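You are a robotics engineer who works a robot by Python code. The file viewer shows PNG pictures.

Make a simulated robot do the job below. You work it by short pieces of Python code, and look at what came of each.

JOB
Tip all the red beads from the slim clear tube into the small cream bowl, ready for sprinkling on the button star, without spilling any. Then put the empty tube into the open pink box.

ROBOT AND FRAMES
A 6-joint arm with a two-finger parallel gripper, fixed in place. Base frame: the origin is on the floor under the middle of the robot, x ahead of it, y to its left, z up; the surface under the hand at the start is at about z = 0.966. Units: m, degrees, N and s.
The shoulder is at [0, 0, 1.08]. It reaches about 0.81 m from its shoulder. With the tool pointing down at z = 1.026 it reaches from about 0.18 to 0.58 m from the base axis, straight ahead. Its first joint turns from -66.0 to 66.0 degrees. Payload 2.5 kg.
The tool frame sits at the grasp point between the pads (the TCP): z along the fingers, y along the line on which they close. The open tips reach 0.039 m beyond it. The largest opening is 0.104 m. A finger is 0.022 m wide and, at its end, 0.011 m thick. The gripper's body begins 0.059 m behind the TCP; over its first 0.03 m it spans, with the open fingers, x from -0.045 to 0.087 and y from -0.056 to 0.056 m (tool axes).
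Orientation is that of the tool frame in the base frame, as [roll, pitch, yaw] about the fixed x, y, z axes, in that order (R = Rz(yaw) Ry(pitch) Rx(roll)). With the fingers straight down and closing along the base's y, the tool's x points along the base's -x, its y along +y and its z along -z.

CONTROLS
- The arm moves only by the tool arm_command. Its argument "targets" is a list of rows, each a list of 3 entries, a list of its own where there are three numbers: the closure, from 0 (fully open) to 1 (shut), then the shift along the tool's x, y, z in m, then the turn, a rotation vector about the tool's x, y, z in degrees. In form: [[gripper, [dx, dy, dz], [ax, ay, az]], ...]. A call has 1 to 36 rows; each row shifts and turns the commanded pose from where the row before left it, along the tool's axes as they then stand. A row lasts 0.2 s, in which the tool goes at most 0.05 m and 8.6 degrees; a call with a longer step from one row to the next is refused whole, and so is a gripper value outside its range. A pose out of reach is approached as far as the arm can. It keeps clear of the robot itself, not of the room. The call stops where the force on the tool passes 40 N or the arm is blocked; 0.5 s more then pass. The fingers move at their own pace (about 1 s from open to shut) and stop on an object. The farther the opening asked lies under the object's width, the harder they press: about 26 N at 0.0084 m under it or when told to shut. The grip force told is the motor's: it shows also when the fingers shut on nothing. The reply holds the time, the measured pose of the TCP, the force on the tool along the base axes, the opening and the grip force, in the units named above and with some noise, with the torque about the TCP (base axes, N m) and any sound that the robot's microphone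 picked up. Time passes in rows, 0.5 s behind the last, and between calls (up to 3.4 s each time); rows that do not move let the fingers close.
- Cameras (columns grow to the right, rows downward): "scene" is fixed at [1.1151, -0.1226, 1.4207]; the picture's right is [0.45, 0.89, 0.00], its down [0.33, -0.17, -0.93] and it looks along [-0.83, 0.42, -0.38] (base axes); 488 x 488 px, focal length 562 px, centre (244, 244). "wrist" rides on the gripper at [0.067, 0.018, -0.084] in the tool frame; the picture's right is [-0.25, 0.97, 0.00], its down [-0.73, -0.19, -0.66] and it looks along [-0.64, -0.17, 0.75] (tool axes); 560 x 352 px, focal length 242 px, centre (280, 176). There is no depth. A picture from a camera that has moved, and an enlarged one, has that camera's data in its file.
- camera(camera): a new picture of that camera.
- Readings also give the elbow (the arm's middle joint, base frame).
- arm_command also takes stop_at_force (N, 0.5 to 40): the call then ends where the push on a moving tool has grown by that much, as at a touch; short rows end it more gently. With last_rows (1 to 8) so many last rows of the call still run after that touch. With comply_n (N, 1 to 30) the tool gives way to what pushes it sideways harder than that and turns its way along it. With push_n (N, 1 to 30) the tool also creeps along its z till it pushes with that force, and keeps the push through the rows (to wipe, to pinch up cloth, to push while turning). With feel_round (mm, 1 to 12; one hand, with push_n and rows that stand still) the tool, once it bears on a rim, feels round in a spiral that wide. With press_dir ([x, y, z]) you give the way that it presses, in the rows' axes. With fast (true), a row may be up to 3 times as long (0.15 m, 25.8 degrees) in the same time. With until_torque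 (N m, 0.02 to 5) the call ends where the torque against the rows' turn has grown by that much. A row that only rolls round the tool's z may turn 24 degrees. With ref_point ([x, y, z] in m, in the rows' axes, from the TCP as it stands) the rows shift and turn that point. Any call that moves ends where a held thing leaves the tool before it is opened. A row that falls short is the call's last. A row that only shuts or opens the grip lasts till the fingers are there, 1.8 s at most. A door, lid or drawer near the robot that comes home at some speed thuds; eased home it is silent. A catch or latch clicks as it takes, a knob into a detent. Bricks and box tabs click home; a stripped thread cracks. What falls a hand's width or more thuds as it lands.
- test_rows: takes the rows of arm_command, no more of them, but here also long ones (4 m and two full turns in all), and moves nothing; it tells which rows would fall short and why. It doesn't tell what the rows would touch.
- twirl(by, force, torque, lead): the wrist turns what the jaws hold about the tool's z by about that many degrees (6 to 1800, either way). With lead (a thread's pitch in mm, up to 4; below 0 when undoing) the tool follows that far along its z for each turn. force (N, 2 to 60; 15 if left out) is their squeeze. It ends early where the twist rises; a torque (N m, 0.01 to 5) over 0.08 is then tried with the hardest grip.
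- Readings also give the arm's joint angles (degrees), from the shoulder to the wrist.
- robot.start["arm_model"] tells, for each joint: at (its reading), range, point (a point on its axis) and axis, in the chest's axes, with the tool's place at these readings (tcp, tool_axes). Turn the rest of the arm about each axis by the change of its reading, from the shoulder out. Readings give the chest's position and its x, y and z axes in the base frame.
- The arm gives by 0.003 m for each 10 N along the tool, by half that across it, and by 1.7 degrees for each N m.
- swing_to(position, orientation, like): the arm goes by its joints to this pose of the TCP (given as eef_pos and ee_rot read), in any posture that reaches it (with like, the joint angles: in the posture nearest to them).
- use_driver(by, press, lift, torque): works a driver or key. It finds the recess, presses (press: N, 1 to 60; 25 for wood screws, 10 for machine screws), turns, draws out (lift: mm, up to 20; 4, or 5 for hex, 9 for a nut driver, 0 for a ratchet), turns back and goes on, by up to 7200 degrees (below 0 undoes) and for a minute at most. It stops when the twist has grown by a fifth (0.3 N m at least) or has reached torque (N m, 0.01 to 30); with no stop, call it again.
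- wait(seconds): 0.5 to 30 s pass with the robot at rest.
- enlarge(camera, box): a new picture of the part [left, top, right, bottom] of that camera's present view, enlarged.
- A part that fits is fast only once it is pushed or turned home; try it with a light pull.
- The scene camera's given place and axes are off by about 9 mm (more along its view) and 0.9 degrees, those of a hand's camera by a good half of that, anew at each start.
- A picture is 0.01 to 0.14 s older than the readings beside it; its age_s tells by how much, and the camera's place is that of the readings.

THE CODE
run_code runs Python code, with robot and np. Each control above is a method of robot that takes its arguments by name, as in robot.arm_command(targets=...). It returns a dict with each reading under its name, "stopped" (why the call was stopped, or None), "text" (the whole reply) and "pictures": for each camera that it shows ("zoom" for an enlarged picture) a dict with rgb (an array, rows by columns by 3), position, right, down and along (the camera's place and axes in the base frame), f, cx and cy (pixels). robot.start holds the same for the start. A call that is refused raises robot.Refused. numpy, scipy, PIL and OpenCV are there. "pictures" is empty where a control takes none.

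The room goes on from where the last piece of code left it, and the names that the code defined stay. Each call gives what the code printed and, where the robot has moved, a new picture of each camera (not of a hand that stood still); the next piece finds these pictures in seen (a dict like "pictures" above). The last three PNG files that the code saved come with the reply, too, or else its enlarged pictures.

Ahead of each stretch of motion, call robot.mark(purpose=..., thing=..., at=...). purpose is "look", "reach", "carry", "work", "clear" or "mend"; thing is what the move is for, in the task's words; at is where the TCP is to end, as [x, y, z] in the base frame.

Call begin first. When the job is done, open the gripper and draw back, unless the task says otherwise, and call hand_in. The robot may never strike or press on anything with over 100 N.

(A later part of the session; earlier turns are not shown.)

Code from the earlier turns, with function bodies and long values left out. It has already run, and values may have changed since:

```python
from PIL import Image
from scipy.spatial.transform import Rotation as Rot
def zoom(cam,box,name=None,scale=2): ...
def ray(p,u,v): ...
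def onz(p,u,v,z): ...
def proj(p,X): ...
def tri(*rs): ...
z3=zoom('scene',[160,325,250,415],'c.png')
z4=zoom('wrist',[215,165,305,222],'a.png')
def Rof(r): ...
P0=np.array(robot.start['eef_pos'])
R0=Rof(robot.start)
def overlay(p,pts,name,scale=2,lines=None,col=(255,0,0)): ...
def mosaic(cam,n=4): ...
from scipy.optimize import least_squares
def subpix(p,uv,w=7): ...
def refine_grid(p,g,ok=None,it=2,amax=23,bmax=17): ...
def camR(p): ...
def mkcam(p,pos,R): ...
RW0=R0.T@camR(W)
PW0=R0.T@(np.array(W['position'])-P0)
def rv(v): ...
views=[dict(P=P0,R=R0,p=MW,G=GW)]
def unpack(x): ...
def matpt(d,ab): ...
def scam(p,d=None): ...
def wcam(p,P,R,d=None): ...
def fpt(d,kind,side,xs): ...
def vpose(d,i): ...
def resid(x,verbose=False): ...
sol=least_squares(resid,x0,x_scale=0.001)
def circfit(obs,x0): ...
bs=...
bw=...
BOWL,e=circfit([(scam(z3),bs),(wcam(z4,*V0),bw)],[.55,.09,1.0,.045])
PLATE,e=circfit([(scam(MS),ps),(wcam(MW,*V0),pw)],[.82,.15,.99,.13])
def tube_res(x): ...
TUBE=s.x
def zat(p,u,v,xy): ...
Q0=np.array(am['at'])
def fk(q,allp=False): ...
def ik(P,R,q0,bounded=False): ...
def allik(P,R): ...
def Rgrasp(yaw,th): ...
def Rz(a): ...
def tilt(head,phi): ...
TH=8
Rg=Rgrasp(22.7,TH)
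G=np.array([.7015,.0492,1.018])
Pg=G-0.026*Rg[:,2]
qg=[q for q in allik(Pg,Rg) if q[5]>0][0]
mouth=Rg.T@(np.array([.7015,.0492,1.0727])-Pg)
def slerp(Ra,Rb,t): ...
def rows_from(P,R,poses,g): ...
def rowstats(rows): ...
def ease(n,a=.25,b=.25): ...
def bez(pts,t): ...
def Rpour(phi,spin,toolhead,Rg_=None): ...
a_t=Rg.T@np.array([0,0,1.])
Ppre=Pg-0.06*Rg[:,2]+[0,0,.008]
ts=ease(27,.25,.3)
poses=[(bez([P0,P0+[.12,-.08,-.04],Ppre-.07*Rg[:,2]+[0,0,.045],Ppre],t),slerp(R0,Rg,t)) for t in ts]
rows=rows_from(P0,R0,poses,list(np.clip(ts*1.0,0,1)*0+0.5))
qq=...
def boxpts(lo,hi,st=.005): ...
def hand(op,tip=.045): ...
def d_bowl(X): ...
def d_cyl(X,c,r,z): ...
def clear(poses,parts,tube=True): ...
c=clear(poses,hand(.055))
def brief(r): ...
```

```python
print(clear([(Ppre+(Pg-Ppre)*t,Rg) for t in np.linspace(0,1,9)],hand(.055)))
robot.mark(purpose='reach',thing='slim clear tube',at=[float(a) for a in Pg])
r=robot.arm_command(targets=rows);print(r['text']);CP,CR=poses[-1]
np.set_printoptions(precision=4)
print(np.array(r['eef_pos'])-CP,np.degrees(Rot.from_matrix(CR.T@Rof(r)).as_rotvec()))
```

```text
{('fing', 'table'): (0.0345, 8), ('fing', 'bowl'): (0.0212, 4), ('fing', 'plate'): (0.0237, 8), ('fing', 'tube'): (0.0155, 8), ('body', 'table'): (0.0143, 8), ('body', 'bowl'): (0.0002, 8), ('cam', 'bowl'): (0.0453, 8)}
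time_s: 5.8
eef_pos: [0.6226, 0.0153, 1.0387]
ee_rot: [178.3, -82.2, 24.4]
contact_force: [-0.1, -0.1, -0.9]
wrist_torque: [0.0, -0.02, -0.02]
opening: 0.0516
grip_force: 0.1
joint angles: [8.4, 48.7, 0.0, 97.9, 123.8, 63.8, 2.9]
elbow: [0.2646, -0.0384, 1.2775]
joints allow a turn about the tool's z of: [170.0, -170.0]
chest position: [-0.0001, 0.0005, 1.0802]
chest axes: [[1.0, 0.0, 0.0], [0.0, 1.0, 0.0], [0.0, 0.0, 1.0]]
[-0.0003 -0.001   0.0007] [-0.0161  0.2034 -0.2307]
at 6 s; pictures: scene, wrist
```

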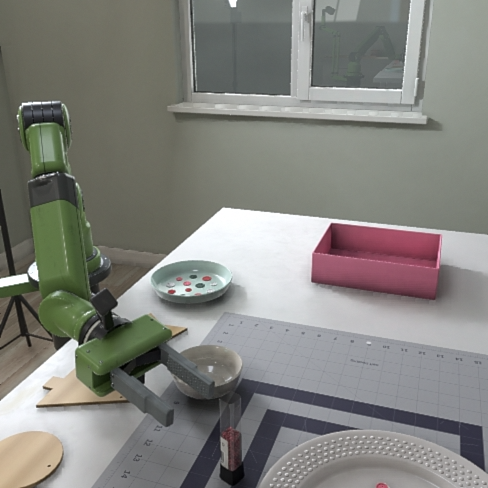

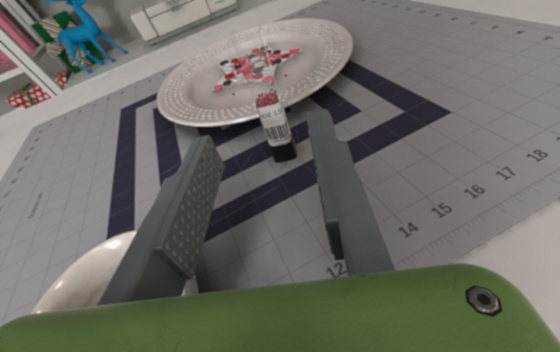

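```python
def meanpose(n=8):
    rs=[robot.camera(camera='scene') for _ in range(n)]
    if 'eef_pos' not in rs[0]: return None
    return np.mean([a['eef_pos'] for a in rs],0),Rot.from_matrix([Rof(a) for a in rs]).mean().as_matrix(),np.std([a['eef_pos'] for a in rs],0)
mp=meanpose();print(mp)
P1,R1=(mp[0],mp[1]) if mp else (np.array(r['eef_pos']),Rof(r))
MW1=mosaic('wrist')
z8=zoom('scene',[60,275,240,455],'a.png',3)
Image.fromarray(MW1['rgb']).save('mw.jpg',quality=92)
```

```text
None
969.0 1120.0 704.0
969.0 1120.0 704.0
at 6 s; pictures: a.png
```

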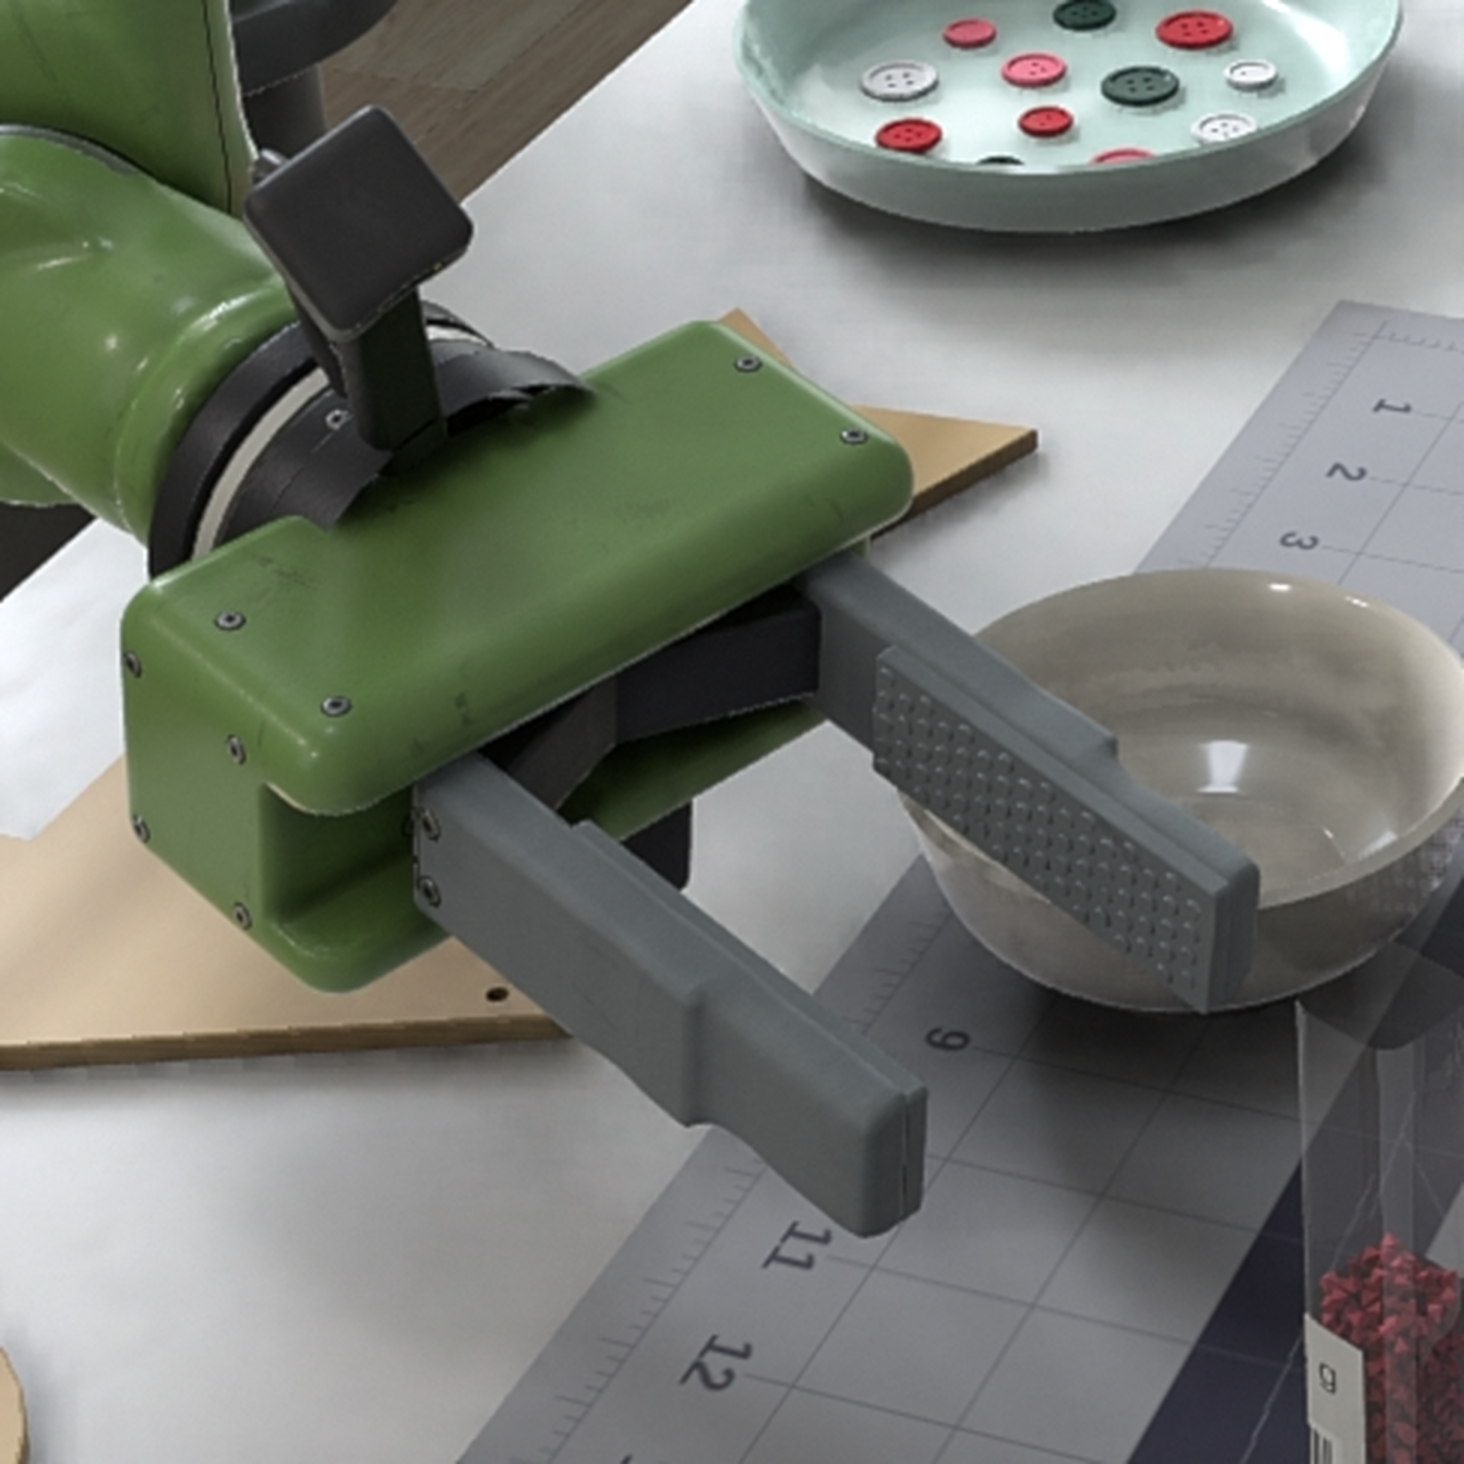

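View /workdir/runs/start0/mw.jpg

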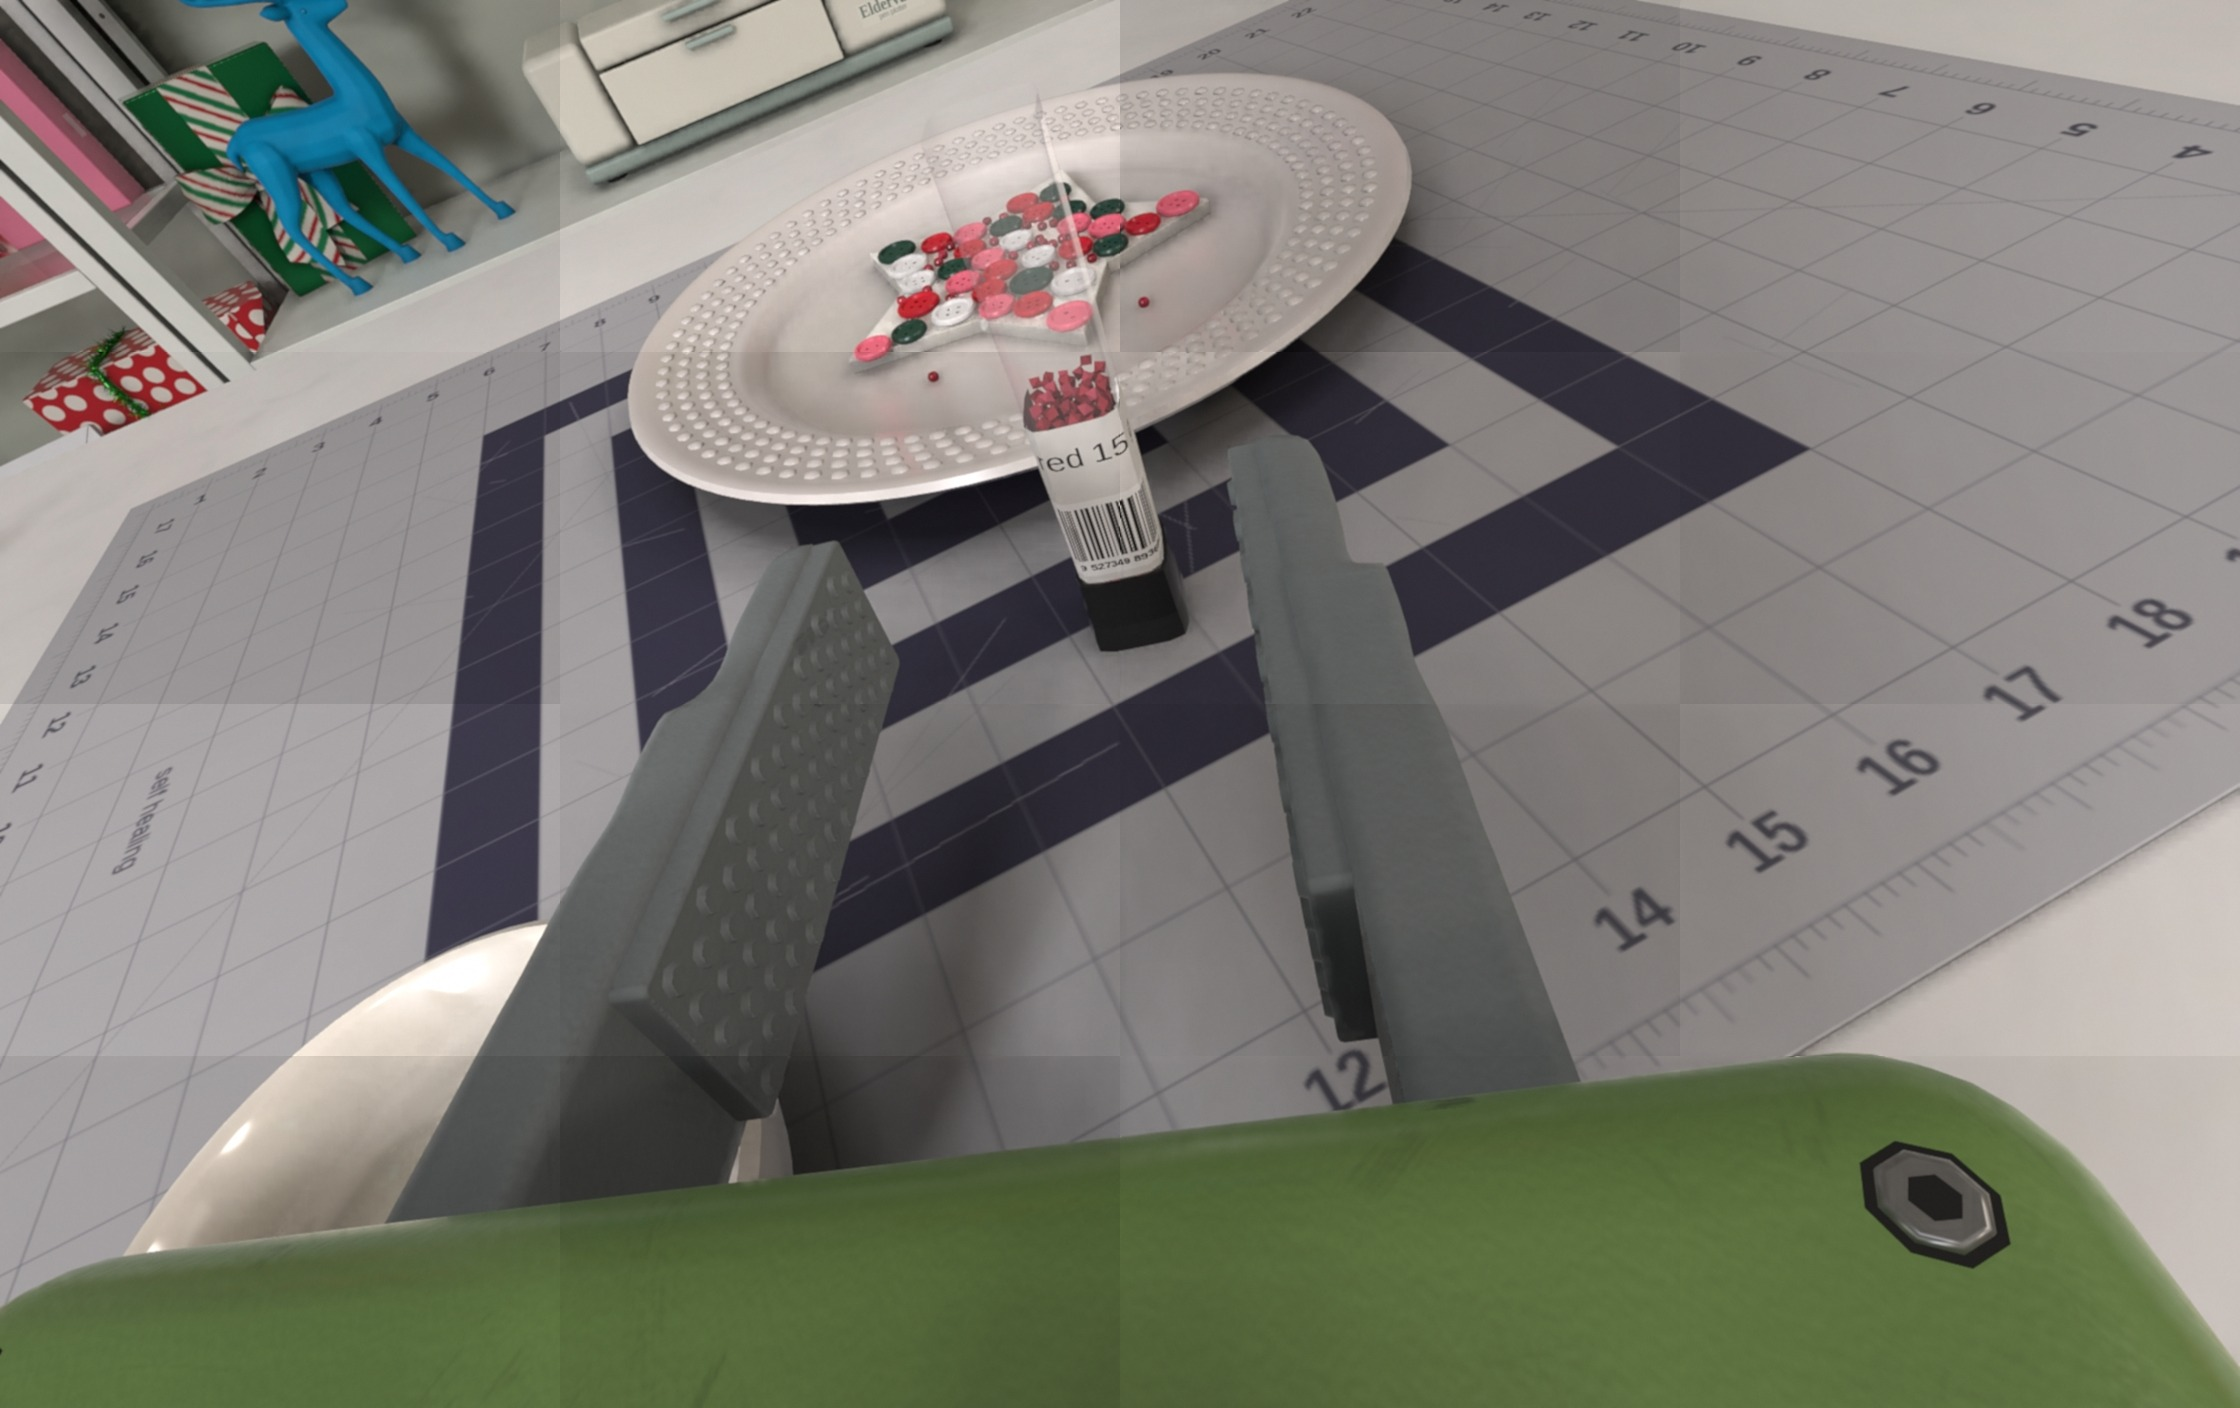

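```python
g1={(6,15):(483,436),(7,14):(545,436),(8,13):(611,437),(18,3):(1811,449),(17,4):(1619,446),(16,5):(1450,445),(15,1):(1706,786),(14,1):(1579,857)}
GW1,HW1,_=refine_grid(MW1,g1,it=3)
views.append(dict(P=P1,R=R1,p=MW1,G=GW1))
sol=least_squares(resid,np.concatenate([sol.x,np.zeros(6)]),x_scale=0.001);CAL=unpack(sol.x);resid(sol.x,True);print(CAL)
zt=CAL['mat'][2];V0=vpose(CAL,0);V1=vpose(CAL,1)
s=least_squares(tube_res,TUBE,x_scale=.001);TUBE=s.x;print('tube',s.x,np.degrees(s.x[2]))
BOWL,e=circfit([(scam(z3),bs),(wcam(z4,*V0),bw)],BOWL);print('bowl rim',BOWL,e)
w1=wcam(MW1,*V1)
a=onz(w1,1100,652,zt);b=onz(w1,1188,633,zt);print(a,b,np.degrees(np.arctan2(*(a-b)[1::-1])))
def totool(X,V): return V[1].T@(X-V[0])
for n,uw,us in[('left tip top',(836,541),(1218,893)),('left tip bot',(899,662),(1205,1012)),('right tip top',(1228,449),(926,1088))]:
    X,e=tri(ray(w1,*uw),ray(scam(z8),us[0]/3,us[1]/3));print(n,totool(X,V1),e)
print('tube top from wrist',zat(w1,980,108,TUBE[:2]))
def boxlines(lo,hi,V):
    L=[]
    for ax in range(3):
        o=[i for i in range(3) if i!=ax]
        for u in(lo,hi):
            for v in(lo,hi):
                p=np.zeros((2,3));p[:,ax]=[lo[ax],hi[ax]];p[:,o[0]]=u[o[0]];p[:,o[1]]=v[o[1]];L.append(p@V[1].T+V[0])
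    return L
overlay(scam(z8),[],'a.png',3,boxlines([-.021,-.056,-.115],[.021,.056,-.059],V1)+boxlines([.055,.01,-.105],[.09,.045,-.07],V1))
```

```text
41 37 0.38126547644860226 12.15360857972168
126 120 0.25268429604100234 6.786471829046968
127 124 0.24577460025586303 5.456147796839034
gs 0.27 
gw0 0.19 
gw1 0.29 
fs 0.46 [ 0.3 -0.8  0.1  0.5 -0.1 -0.4 -0.9  0.6  0.2 -0.  -0.1  0.4]
fw 0.87 [ 0.3 -0.  -0.1 -0.4 -0.2 -0.3  0.3  0.1  0.5  1.   1.5 -1.7 -1.5  1.1]
caps 0.26 [ 0.1  0.1 -0.  -0.5]
pri 0.73 [ 1.1 -1.7  1.  -0.5 -0.8  0.3 -0.2  1.8 -0.   0.6  0.2 -0.  -0.3 -0.3 -0.2 -0.   0.9  0.4 -0.   0.1 -0.3]
pv 0.65 [-0.  -0.5  0.4  1.3  0.9  0.5  0.   0.6 -0.3 -0.2 -0.6 -1. ]
{'sp': array([ 0.0106, -0.0174,  0.0099]), 'sr': array([-0.0077, -0.0132,  0.0046]), 'wp': array([-0.0013,  0.0108, -0.0001]), 'wr': array([ 0.0061,  0.0024, -0.0003]), 'mat': array([ 0.3893,  0.1898,  0.9691, -0.7889,  0.0253,  0.0253]), 'fin': array([ 0.0104,  0.0387,  0.0105, -0.0306,  0.0527]), 'cap': array([0.0424, 0.0348]), 'v': array([[-0.    , -0.0002,  0.0002,  0.0026,  0.0018,  0.0011],
       [ 0.    ,  0.0003, -0.0001, -0.0005, -0.0013, -0.002 ]])}
tube [0.7023 0.0491 0.397  0.0135 0.0108 1.0725] 22.745836461904336
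bowl rim [0.5484 0.085  1.005  0.0479] 0.0010454372244375343
[0.6898 0.0539 0.9691] [0.6978 0.0358 0.9691] 113.78476510372877
left tip top [ 0.011  -0.0267  0.0289] [0.0003013666729556471, 0.00030136667295563324]
left tip bot [-0.0103 -0.0265  0.0287] [0.00011179100630917839, 0.00011179100630913045]
right tip top [0.0107 0.0267 0.0288] [7.538387195801312e-05, 7.53838719580939e-05]
tube top from wrist [0.7027 0.0484 1.0736]
at 6 s; pictures: a.png
```

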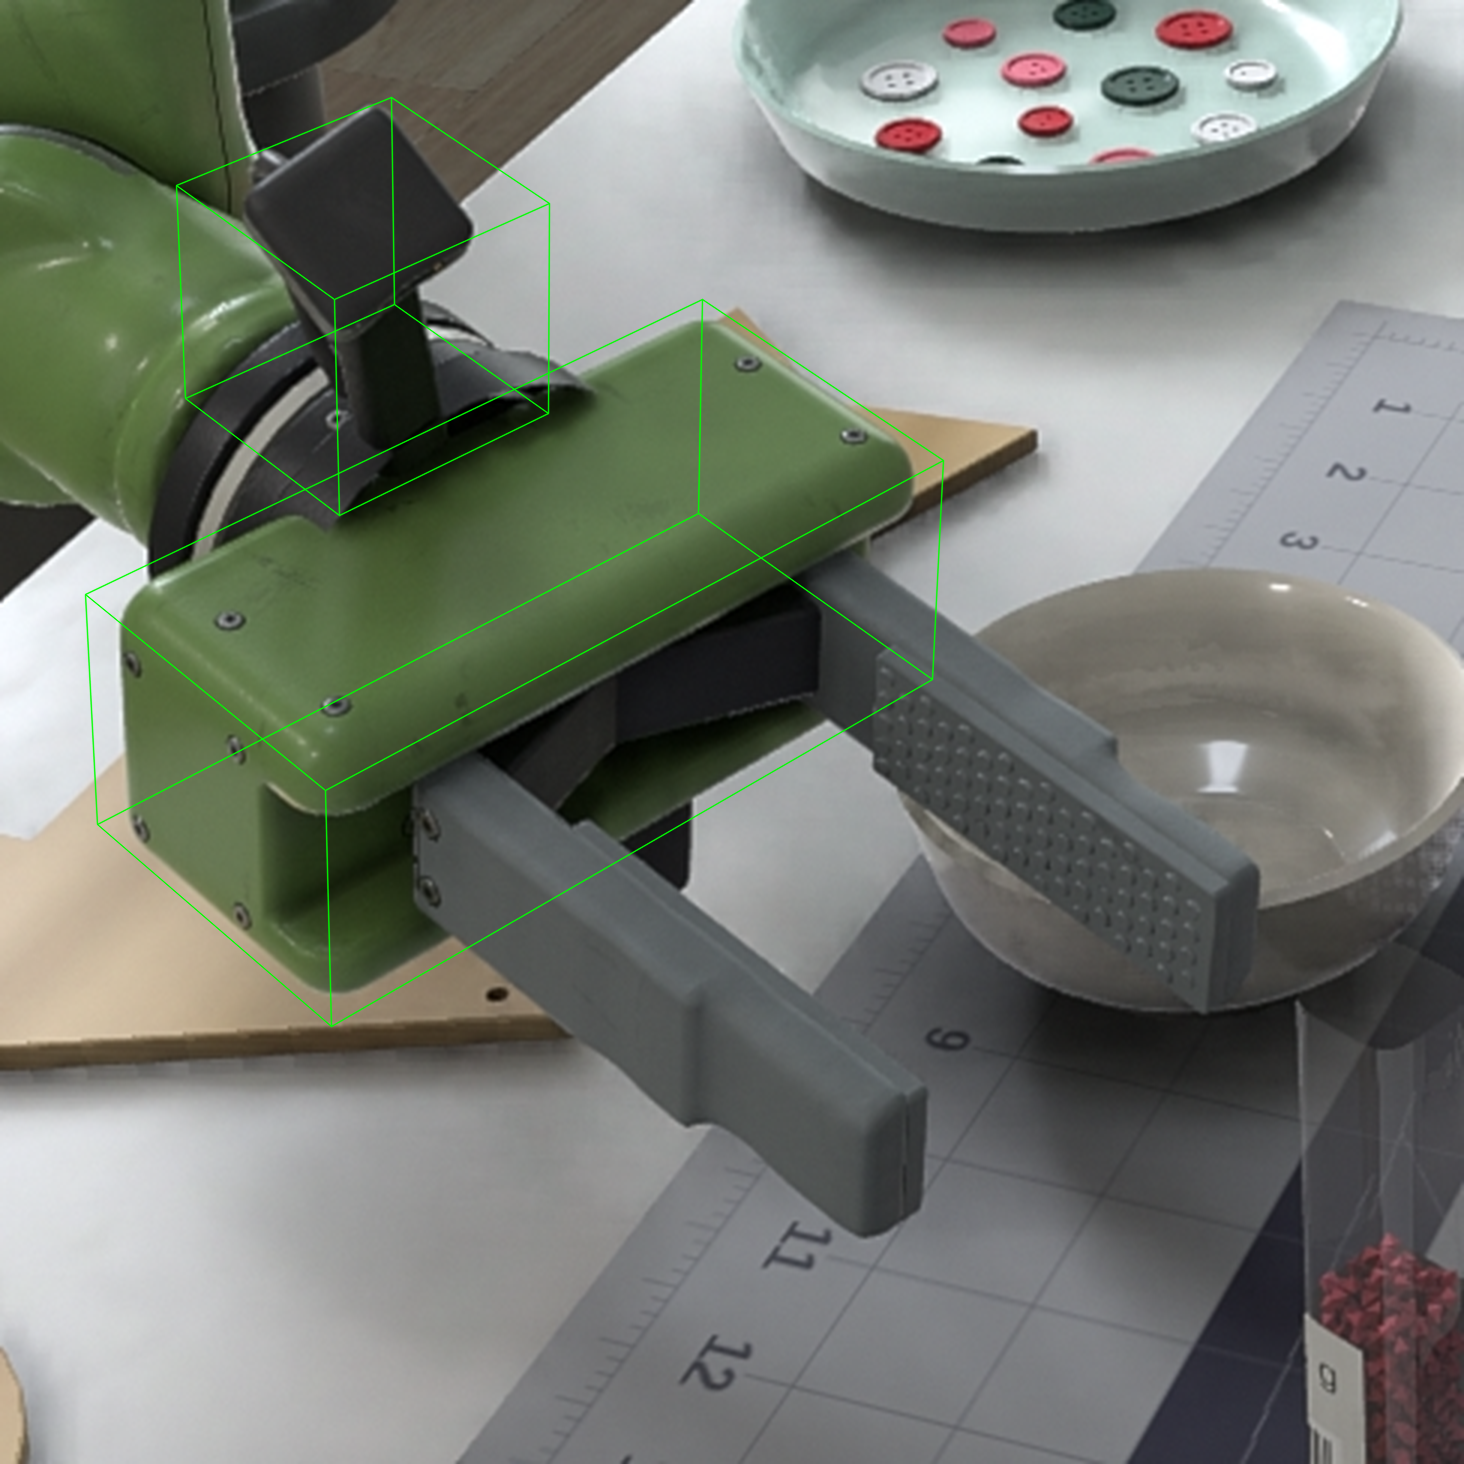

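```python
def tipz(op): return .0387-(.1042-op)*(.0099/.0526)
def hand(op):
    h=op/2;t=tipz(op)
    f=[]
    for s_ in(1,-1):
        f.append(boxpts([-.011,h,t-.03],[.011,h+.011,t],.003)*[1,s_,1]);f.append(boxpts([-.011,h,t-.09],[.011,h+.015,t-.028],.003)*[1,s_,1])
    th=np.linspace(0,2*np.pi,30)
    cyl=np.array([[.036*np.cos(a),.036*np.sin(a),z] for a in th for z in np.arange(-.25,-.114,.01)])
    return dict(fing=np.vstack(f),body=np.vstack([boxpts([-.021,-.056,-.115],[.021,.056,-.059]),boxpts([-.045,-.018,-.115],[0,.018,-.062]),cyl]),cam=boxpts([.02,0,-.115],[.09,.045,-.07]))
G=np.array([TUBE[0],TUBE[1],1.018]);Pg=G-0.014*Rg[:,2]
app=[(CP+(Pg-CP)*t,Rg) for t in ease(9,.3,.5)]
print(Pg,clear(app,hand(.052)))
def tubepts(P,R):
    Rt=Rz(np.degrees(TUBE[2]));c=np.array([TUBE[0],TUBE[1],0])
    X=np.vstack([boxpts([-.0085,-.0085,zt+.018],[.0085,.0085,TUBE[5]],.003),boxpts([-.0098,-.0098,zt],[.0098,.0098,zt+.019],.003)])@Rt.T+c
    return (X-P)@R
TP=tubepts(Pg,Rg);mouth=Rg.T@(np.array([TUBE[0],TUBE[1],TUBE[5]])-Pg)
lip=mouth+Rg.T@(0.0108*np.array([np.cos(np.radians(67.7)),np.sin(np.radians(67.7)),0]))
parts=hand(.017);parts['tube']=TP
qq=qg.copy()
for phi,back,z in[(50,.016,1.06),(60,.014,1.045),(70,.012,1.032),(80,.012,1.022),(90,.012,1.013),(100,.012,1.006),(110,.012,1.001),(120,.011,.999),(130,.009,.999),(140,.007,1.0),(150,.005,1.001)]:
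    R=Rpour(phi,43,33);a=R@a_t;d=np.array([a[0],a[1],0]);d/=np.linalg.norm(d)
    L=np.array([BOWL[0],BOWL[1],z])-back*d;P=L-R@lip;qq,e=ik(P,R,qq)
    print(phi,P,qq.round(0),{a:b[0] for a,b in clear([(P,R)],parts,False).items() if b[0]<.03})
```

```text
[0.6895 0.0437 1.0199] {('fing', 'table'): (0.035, 8), ('fing', 'bowl'): (0.0215, 4), ('fing', 'plate'): (0.0268, 8), ('fing', 'tube'): (0.0139, 5), ('body', 'table'): (0.014, 8), ('body', 'bowl'): (0.0052, 8)}
50 [0.5484 0.0149 1.0418] [ 10.  34.   0. 101.  78.  38.   8.] {('fing', 'bowl'): 0.0134, ('tube', 'table'): 0.0212, ('tube', 'bowl'): 0.0207}
60 [0.5578 0.0152 1.0363] [ 9. 35.  0. 97. 68. 37.  7.] {('fing', 'bowl'): 0.0082, ('tube', 'table'): 0.0207, ('tube', 'bowl'): 0.0167}
70 [0.5678 0.0187 1.0331] [ 8. 37.  0. 93. 61. 36.  2.] {('fing', 'bowl'): 0.0041, ('tube', 'table'): 0.0238, ('tube', 'bowl'): 0.0119}
80 [0.5779 0.0236 1.0328] [ 7. 38.  0. 90. 58. 36. -7.] {('fing', 'bowl'): 0.0068, ('tube', 'bowl'): 0.0091}
90 [0.5855 0.0312 1.0332] [  7.  39.   0.  89.  60.  35. -21.] {('fing', 'bowl'): 0.009, ('tube', 'bowl'): 0.0064}
100 [0.5896 0.0399 1.0351] [  6.  39.   0.  90.  67.  35. -40.] {('fing', 'bowl'): 0.0098, ('tube', 'bowl'): 0.0054}
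110 [0.59   0.0483 1.038 ] [  6.  39.   0.  92.  78.  35. -63.] {('fing', 'bowl'): 0.0101, ('tube', 'table'): 0.0299, ('tube', 'bowl'): 0.0063}
120 [0.5861 0.0561 1.0428] [  5.  39.   0.  96.  92.  38. -88.] {('fing', 'bowl'): 0.0108, ('tube', 'table'): 0.0279, ('tube', 'bowl'): 0.0107}
130 [0.5787 0.0626 1.0483] [   5.   38.    0.  101.  103.   44. -112.] {('fing', 'bowl'): 0.015, ('tube', 'table'): 0.0281, ('tube', 'bowl'): 0.0176}
140 [0.5694 0.0675 1.0532] [   6.   38.    0.  106.  110.   53. -133.] {('fing', 'bowl'): 0.0224, ('tube', 'table'): 0.0292, ('tube', 'bowl'): 0.0222}
150 [0.5589 0.0713 1.0566] [   6.   39.    0.  110.  114.   64. -152.] {('cam', 'table'): 0.0204, ('tube', 'bowl'): 0.0234}
at 6 s; pictures: none, as the robot has not moved
```

```python
TH=10;Rg=Rgrasp(23.0,TH);a_t=Rg.T@np.array([0,0,1.])
G=np.array([TUBE[0],TUBE[1],1.019]);Pg=G-0.013*Rg[:,2]
CP,CR=V1
ts=ease(8,.3,.5)
app=[(CP+(Pg-CP)*t,slerp(CR,Rg,t)) for t in ts]
c=clear(app,hand(.05));print(Pg,c)
assert min(v[0] for v in c.values())>.009
rows=rows_from(CP,CR,app,0.5)+[[g,[0,0,0],[0,0,0]] for g in(.88,.88)]
robot.mark(purpose='reach',thing='slim clear tube',at=[float(a) for a in Pg])
r=robot.arm_command(targets=rows);print(r['text']);CP,CR=app[-1]
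print(np.array(r['eef_pos'])-CP,np.degrees(Rot.from_matrix(CR.T@Rof(r)).as_rotvec()))
z9=zoom('scene',[160,368,280,488],'a.png')
z10=zoom('wrist',[150,0,430,280],'b.png')
```

```text
[0.6905 0.0441 1.0213] {('fing', 'table'): (0.0355, 7), ('fing', 'bowl'): (0.0242, 3), ('fing', 'plate'): (0.0271, 7), ('fing', 'tube'): (0.013, 6), ('body', 'table'): (0.0177, 7), ('body', 'bowl'): (0.0094, 6)}
time_s: 9.0
eef_pos: [0.6895, 0.0427, 1.0213]
ee_rot: [-178.0, -79.6, 20.9]
contact_force: [-0.1, 1.2, 0.8]
mean force: [-0.15, -0.37, 0.18]
wrist_torque: [-0.01, -0.01, 0.01]
opening: 0.0175
grip_force: 12.6
joint angles: [4.2, 57.8, 0.0, 77.7, 125.2, 49.0, 15.9]
elbow: [0.2918, -0.0189, 1.2322]
joints allow a turn about the tool's z of: [150.0, -180.0]
chest position: [-0.0001, 0.0005, 1.0802]
chest axes: [[1.0, 0.0, 0.0], [0.0, 1.0, 0.0], [0.0, 0.0, 1.0]]
[-0.001  -0.0014  0.    ] [-0.0668 -0.3934  0.3788]
at 9 s; pictures: scene, wrist, a.png, b.png
```

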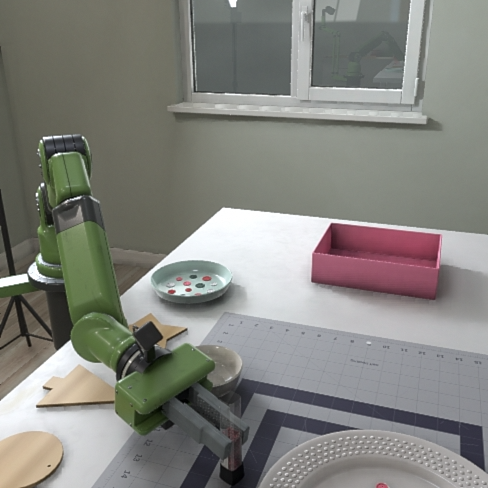

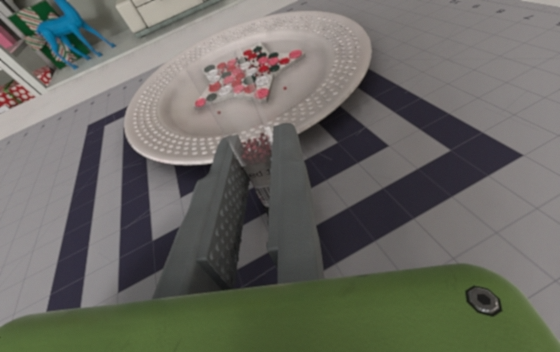

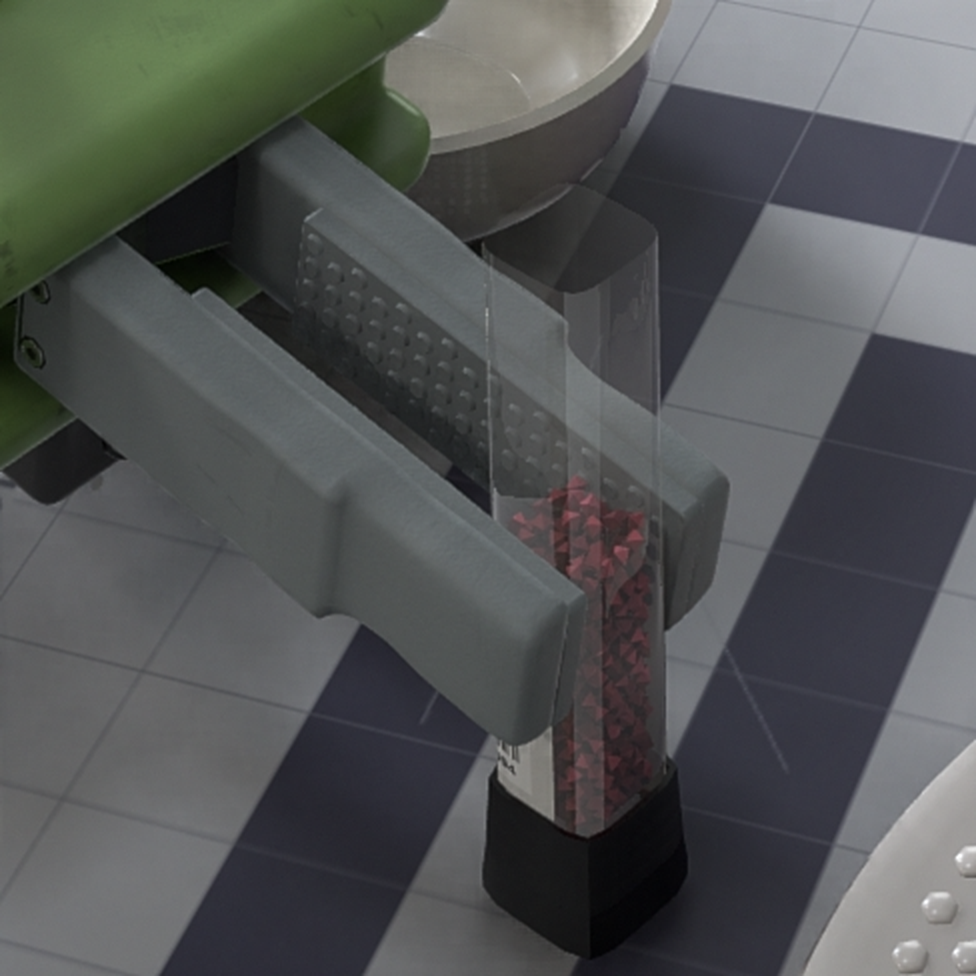

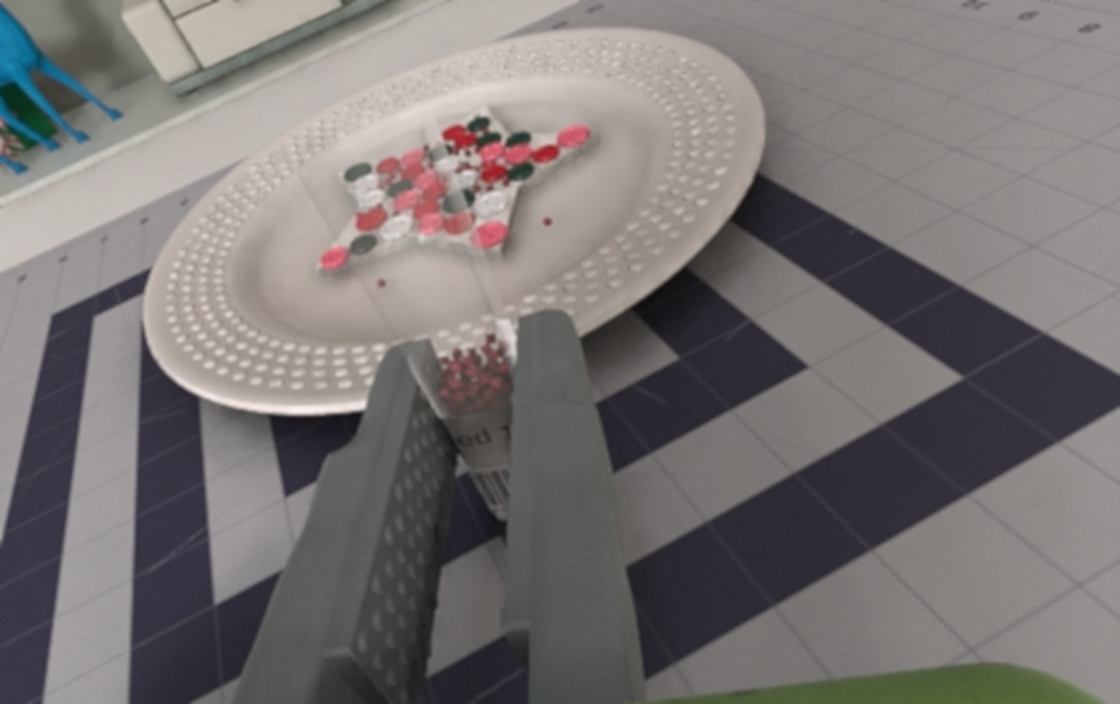

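```python
def toolpose(n=6):
    Ps=[];Rs=[]
    for _ in range(n):
        p=robot.camera(camera='wrist')['pictures']['wrist']
        R=camR(p)@RW0.T;Ps.append(np.array(p['position'])-R@PW0);Rs.append(R)
    return np.mean(Ps,0),Rot.from_matrix(Rs).mean().as_matrix(),np.std(Ps,0)
tp=toolpose();print(tp[0],tp[2],np.degrees(Rot.from_matrix(CR.T@tp[1]).as_rotvec()))
s9=scam(z9)
top=np.mean([onz(s9,u/2,v/2,TUBE[5]) for u,v in[(482,244),(573,293),(658,235),(570,184)]],0)
foot=np.mean([onz(s9,u/2,v/2,zt) for u,v in[(483,885),(688,872)]],0)
print('top',top,'foot',foot)
Pm=(np.array(r['eef_pos'])+tp[0])/2;Rm=slerp(Rof(r),CR,.4)
mouth=Rm.T@(top-Pm);print('mouth',mouth,'foot',Rm.T@(foot-Pm),'planned',Rg.T@(np.array([TUBE[0],TUBE[1],TUBE[5]])-Pg))
TP=tubepts(Pg,Rg)+(mouth-Rg.T@(np.array([TUBE[0],TUBE[1],TUBE[5]])-Pg))*[1,0,1]
mouth[1]=0
lip=mouth+Rg.T@(0.0108*np.array([np.cos(np.radians(68)),np.sin(np.radians(68)),0]))
parts=hand(.0175);parts['tube']=TP
from scipy.interpolate import PchipInterpolator
tab=np.array([(50,.017,1.066),(60,.015,1.050),(70,.013,1.036),(80,.012,1.023),(90,.012,1.0135),(100,.012,1.0065),(110,.012,1.0015),(120,.011,.9995),(130,.009,.9995),(140,.007,1.0005),(150,.005,1.002)])
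fp=PchipInterpolator(tab[:,0],tab[:,1:])
def pourpose(phi,dz=0):
    back,z=fp(phi);R=Rpour(phi,43,33);a=R@a_t;d=np.array([a[0],a[1],0]);d/=np.linalg.norm(d)
    L=np.array([BOWL[0],BOWL[1],z+dz])-back*d;return L-R@lip,R
Pe,Re=pourpose(60)
CP,CR=Pm,Rm
ts=ease(20,.25,.3)
def sm(t,a=0,b=1):
    t=np.clip((t-a)/(b-a),0,1);return t*t*(3-2*t)
carry=[(bez([CP,CP+[0,0,.07],Pe+[.025,-.004,.035],Pe],t),Rpour(60*sm(t,.1,1.25)/sm(1,.1,1.25),43,23+10*sm(t,.1,1))@slerp(Rg.T@CR,np.eye(3),sm(t))) for t in ts]
print(clear(carry[3:],parts,False))
qq=np.array(r['joint angles'])
for p,R in carry[::2]+carry[-1:]:
    qq,e=ik(p,R,qq);print(p,p+R@lip,round(np.degrees(np.arccos((R@a_t)[2]))),qq.round(0))
rows=rows_from(CP,CR,carry,.88);print(rowstats(rows),robot.test_rows(targets=rows)['text'])
```

```text
[0.6905 0.0426 1.0204] [0. 0. 0.] [-0.1785 -0.3626  0.2577]
top [0.7022 0.0489 1.0725] foot [0.702  0.0491 0.9691]
mouth [ 0.0532 -0.0012  0.0043] foot [-0.0486 -0.0011  0.0225] planned [0.0527 0.     0.0037]
{('fing', 'table'): (0.0398, 16), ('fing', 'bowl'): (0.0126, 16), ('body', 'table'): (0.042, 0), ('body', 'bowl'): (0.0312, 0), ('tube', 'table'): (0.0233, 0), ('tube', 'bowl'): (0.0214, 16), ('tube', 'plate'): (0.0342, 0)}
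[0.69   0.0426 1.0229] [0.7067 0.0578 1.0745] 0 [  4.  58.   0.  78. 125.  49.  16.]
[0.688  0.042  1.0364] [0.7047 0.0572 1.088 ] 0 [  4.  56.   0.  79. 124.  48.  17.]
[0.679  0.0395 1.0532] [0.696  0.056  1.1043] 1 [  5.  52.   0.  81. 122.  47.  19.]
[0.6634 0.0351 1.0645] [0.6811 0.0567 1.1134] 7 [  6.  48.   0.  84. 116.  44.  21.]
[0.6435 0.0298 1.0699] [0.6614 0.0591 1.1146] 15 [  7.  44.   0.  87. 106.  41.  24.]
[0.6217 0.0244 1.0701] [0.6377 0.0626 1.1083] 25 [ 8. 41.  0. 89. 92. 38. 28.]
[0.5999 0.0197 1.0658] [0.6112 0.0662 1.0956] 36 [ 9. 38.  0. 90. 78. 37. 29.]
[0.5805 0.0164 1.0578] [0.5842 0.0687 1.0784] 47 [ 9. 36.  0. 92. 68. 37. 25.]
[0.5671 0.0152 1.0485] [0.5636 0.07   1.0614] 55 [ 9. 35.  0. 94. 63. 37. 18.]
[0.5614 0.0155 1.0424] [0.5542 0.0706 1.0513] 60 [ 9. 35.  0. 95. 63. 37. 13.]
[0.5607 0.0156 1.0415] [0.5531 0.0707 1.05  ] 60 [ 9. 35.  0. 95. 63. 36. 12.]
(20, np.float64(0.011427229723348161), np.float64(6.864228925411032)) every row is in reach
at 9 s; pictures: scene, wrist
```

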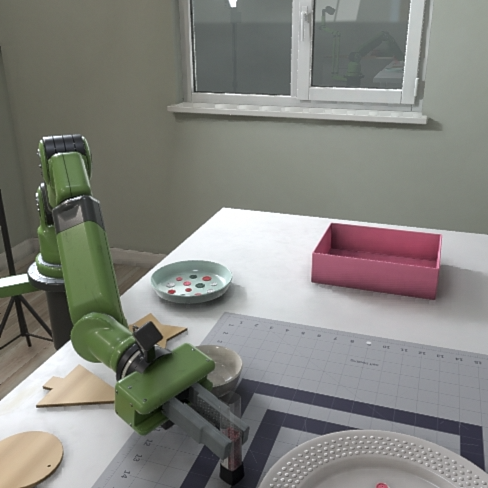

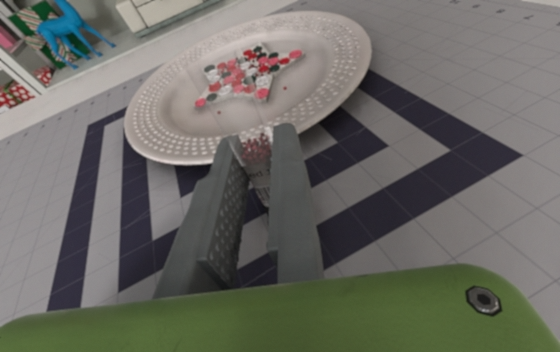

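```python
robot.mark(purpose='carry',thing='slim clear tube of red beads, to the small cream bowl',at=[float(a) for a in Pe])
r=robot.arm_command(targets=rows);print(r['text']);CP,CR=carry[-1]
print(np.array(r['eef_pos'])-CP,np.degrees(Rot.from_matrix(CR.T@Rof(r)).as_rotvec()))
def look(name='a.png',box=[130,290,290,450],sc=2):
    p=zoom('scene',box);P,R=np.array(r['eef_pos']),Rof(r)
    t=np.linspace(0,2*np.pi,60);rim=np.c_[BOWL[0]+BOWL[3]*np.cos(t),BOWL[1]+BOWL[3]*np.sin(t),BOWL[2]+0*t]
    overlay(scam(p),[P+R@lip,P+R@mouth],name,sc,[rim],col=(0,0,255));return p
p=look()
z10=zoom('wrist',[100,0,420,200],'b.png')
```

```text
time_s: 13.4
eef_pos: [0.56, 0.0138, 1.0408]
ee_rot: [136.9, -22.9, 100.5]
contact_force: [-0.2, -0.1, -1.1]
wrist_torque: [-0.02, -0.01, -0.01]
opening: 0.0175
grip_force: 12.5
joint angles: [9.1, 35.1, 0.0, 94.8, 62.2, 36.6, 12.2]
elbow: [0.2091, -0.0349, 1.3326]
joints allow a turn about the tool's z of: [160.0, -180.0]
chest position: [-0.0001, 0.0005, 1.0802]
chest axes: [[1.0, 0.0, 0.0], [0.0, 1.0, 0.0], [0.0, 0.0, 1.0]]
[-0.0007 -0.0018 -0.0007] [ 0.0885  0.014  -0.028 ]
at 14 s; pictures: scene, wrist, a.png, b.png
```

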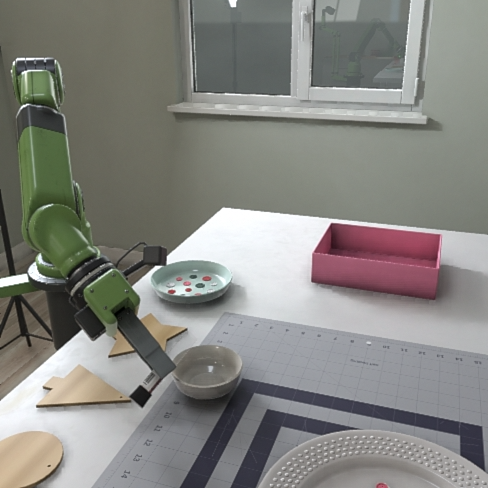

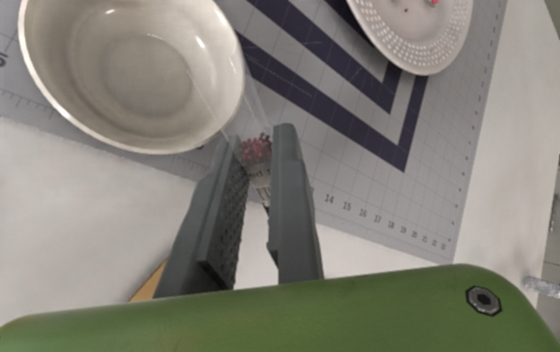

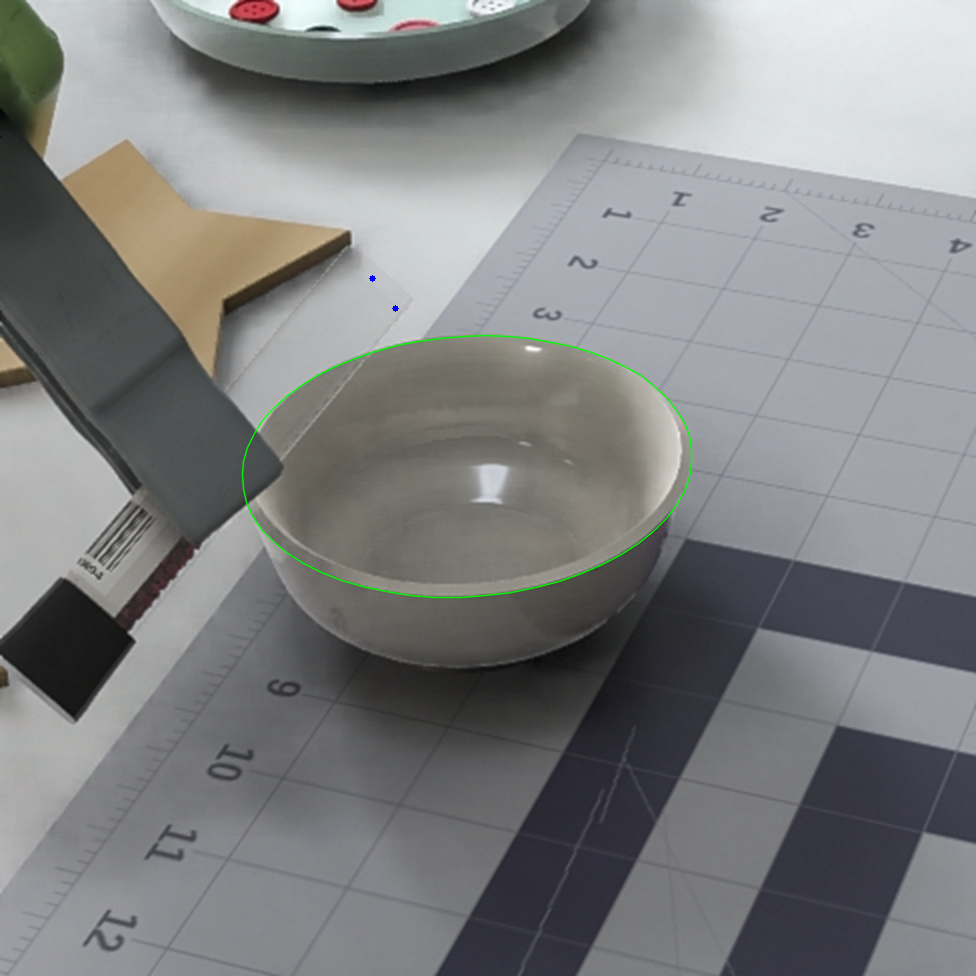

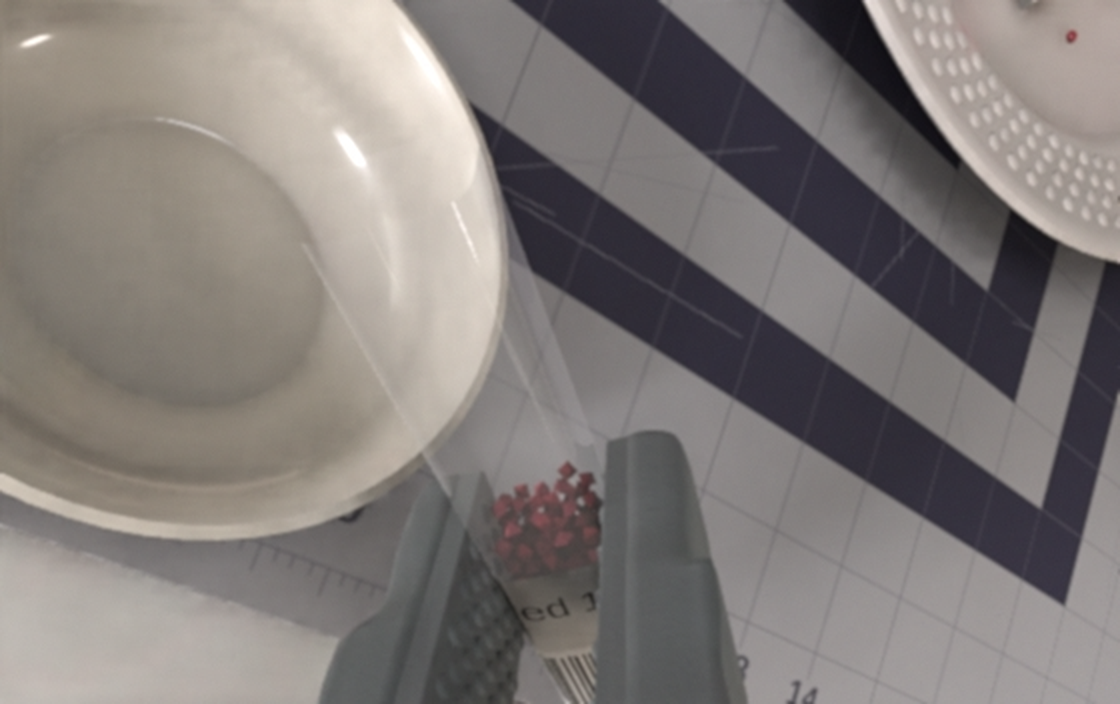

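```python
rimw=np.array([(403,0),(470,105),(505,215),(503,325),(455,425),(340,510),(200,540),(90,530),(0,500)])/2
for nm,(P,R) in dict(cmd=(CP,CR),read=(np.array(r['eef_pos']),Rof(r))).items():
    X=np.array([onz(wcam(z10,P,R),u,v,BOWL[2]) for u,v in rimw])
    s=least_squares(lambda x:np.linalg.norm(X[:,:2]-x[:2],axis=1)-x[2],[.55,.085,.048]);print(nm,s.x,BOWL)
phis=60+42*ease(22,.15,.7)
pour=[pourpose(f) for f in phis]
c=clear(pour,parts,False);print(c)
rows=rows_from(CP,CR,pour,.88);print(rowstats(rows),robot.test_rows(targets=rows)['text'])
assert min(v[0] for v in c.values())>.005
robot.mark(purpose='work',thing='tip the red beads into the small cream bowl',at=[float(a) for a in pourpose(140)[0]])
r=robot.arm_command(targets=rows);print(r['text']);CP,CR=pour[-1]
print(np.array(r['eef_pos'])-CP,np.degrees(Rot.from_matrix(CR.T@Rof(r)).as_rotvec()))
p=look()
z10=zoom('wrist',[60,0,380,200],'b.png')
```

```text
cmd [0.5484 0.0858 0.0488] [0.5484 0.085  1.005  0.0479]
read [0.5474 0.0837 0.0485] [0.5484 0.085  1.005  0.0479]
{('fing', 'table'): (0.0327, 12), ('fing', 'bowl'): (0.0059, 6), ('body', 'bowl'): (0.047, 21), ('cam', 'bowl'): (0.0499, 21), ('tube', 'table'): (0.0257, 0), ('tube', 'bowl'): (0.0058, 17)}
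(22, np.float64(0.003357527180880419), np.float64(3.8470504246947095)) every row is in reach
time_s: 18.1
eef_pos: [0.5909, 0.0437, 1.0365]
ee_rot: [131.3, 18.6, 138.9]
contact_force: [0.0, 0.3, -0.4]
wrist_torque: [0.02, -0.01, -0.01]
opening: 0.0175
grip_force: 12.3
joint angles: [5.6, 39.5, 0.0, 89.9, 70.1, 34.8, -47.1]
elbow: [0.2314, -0.0231, 1.3173]
joints allow a turn about the tool's z of: [220.0, -120.0]
chest position: [-0.0001, 0.0005, 1.0802]
chest axes: [[1.0, 0.0, 0.0], [0.0, 1.0, 0.0], [0.0, 0.0, 1.0]]
[-0.0005 -0.0005  0.0008] [-0.0125  0.2053  0.0034]
at 18 s; pictures: scene, wrist, a.png, b.png
```

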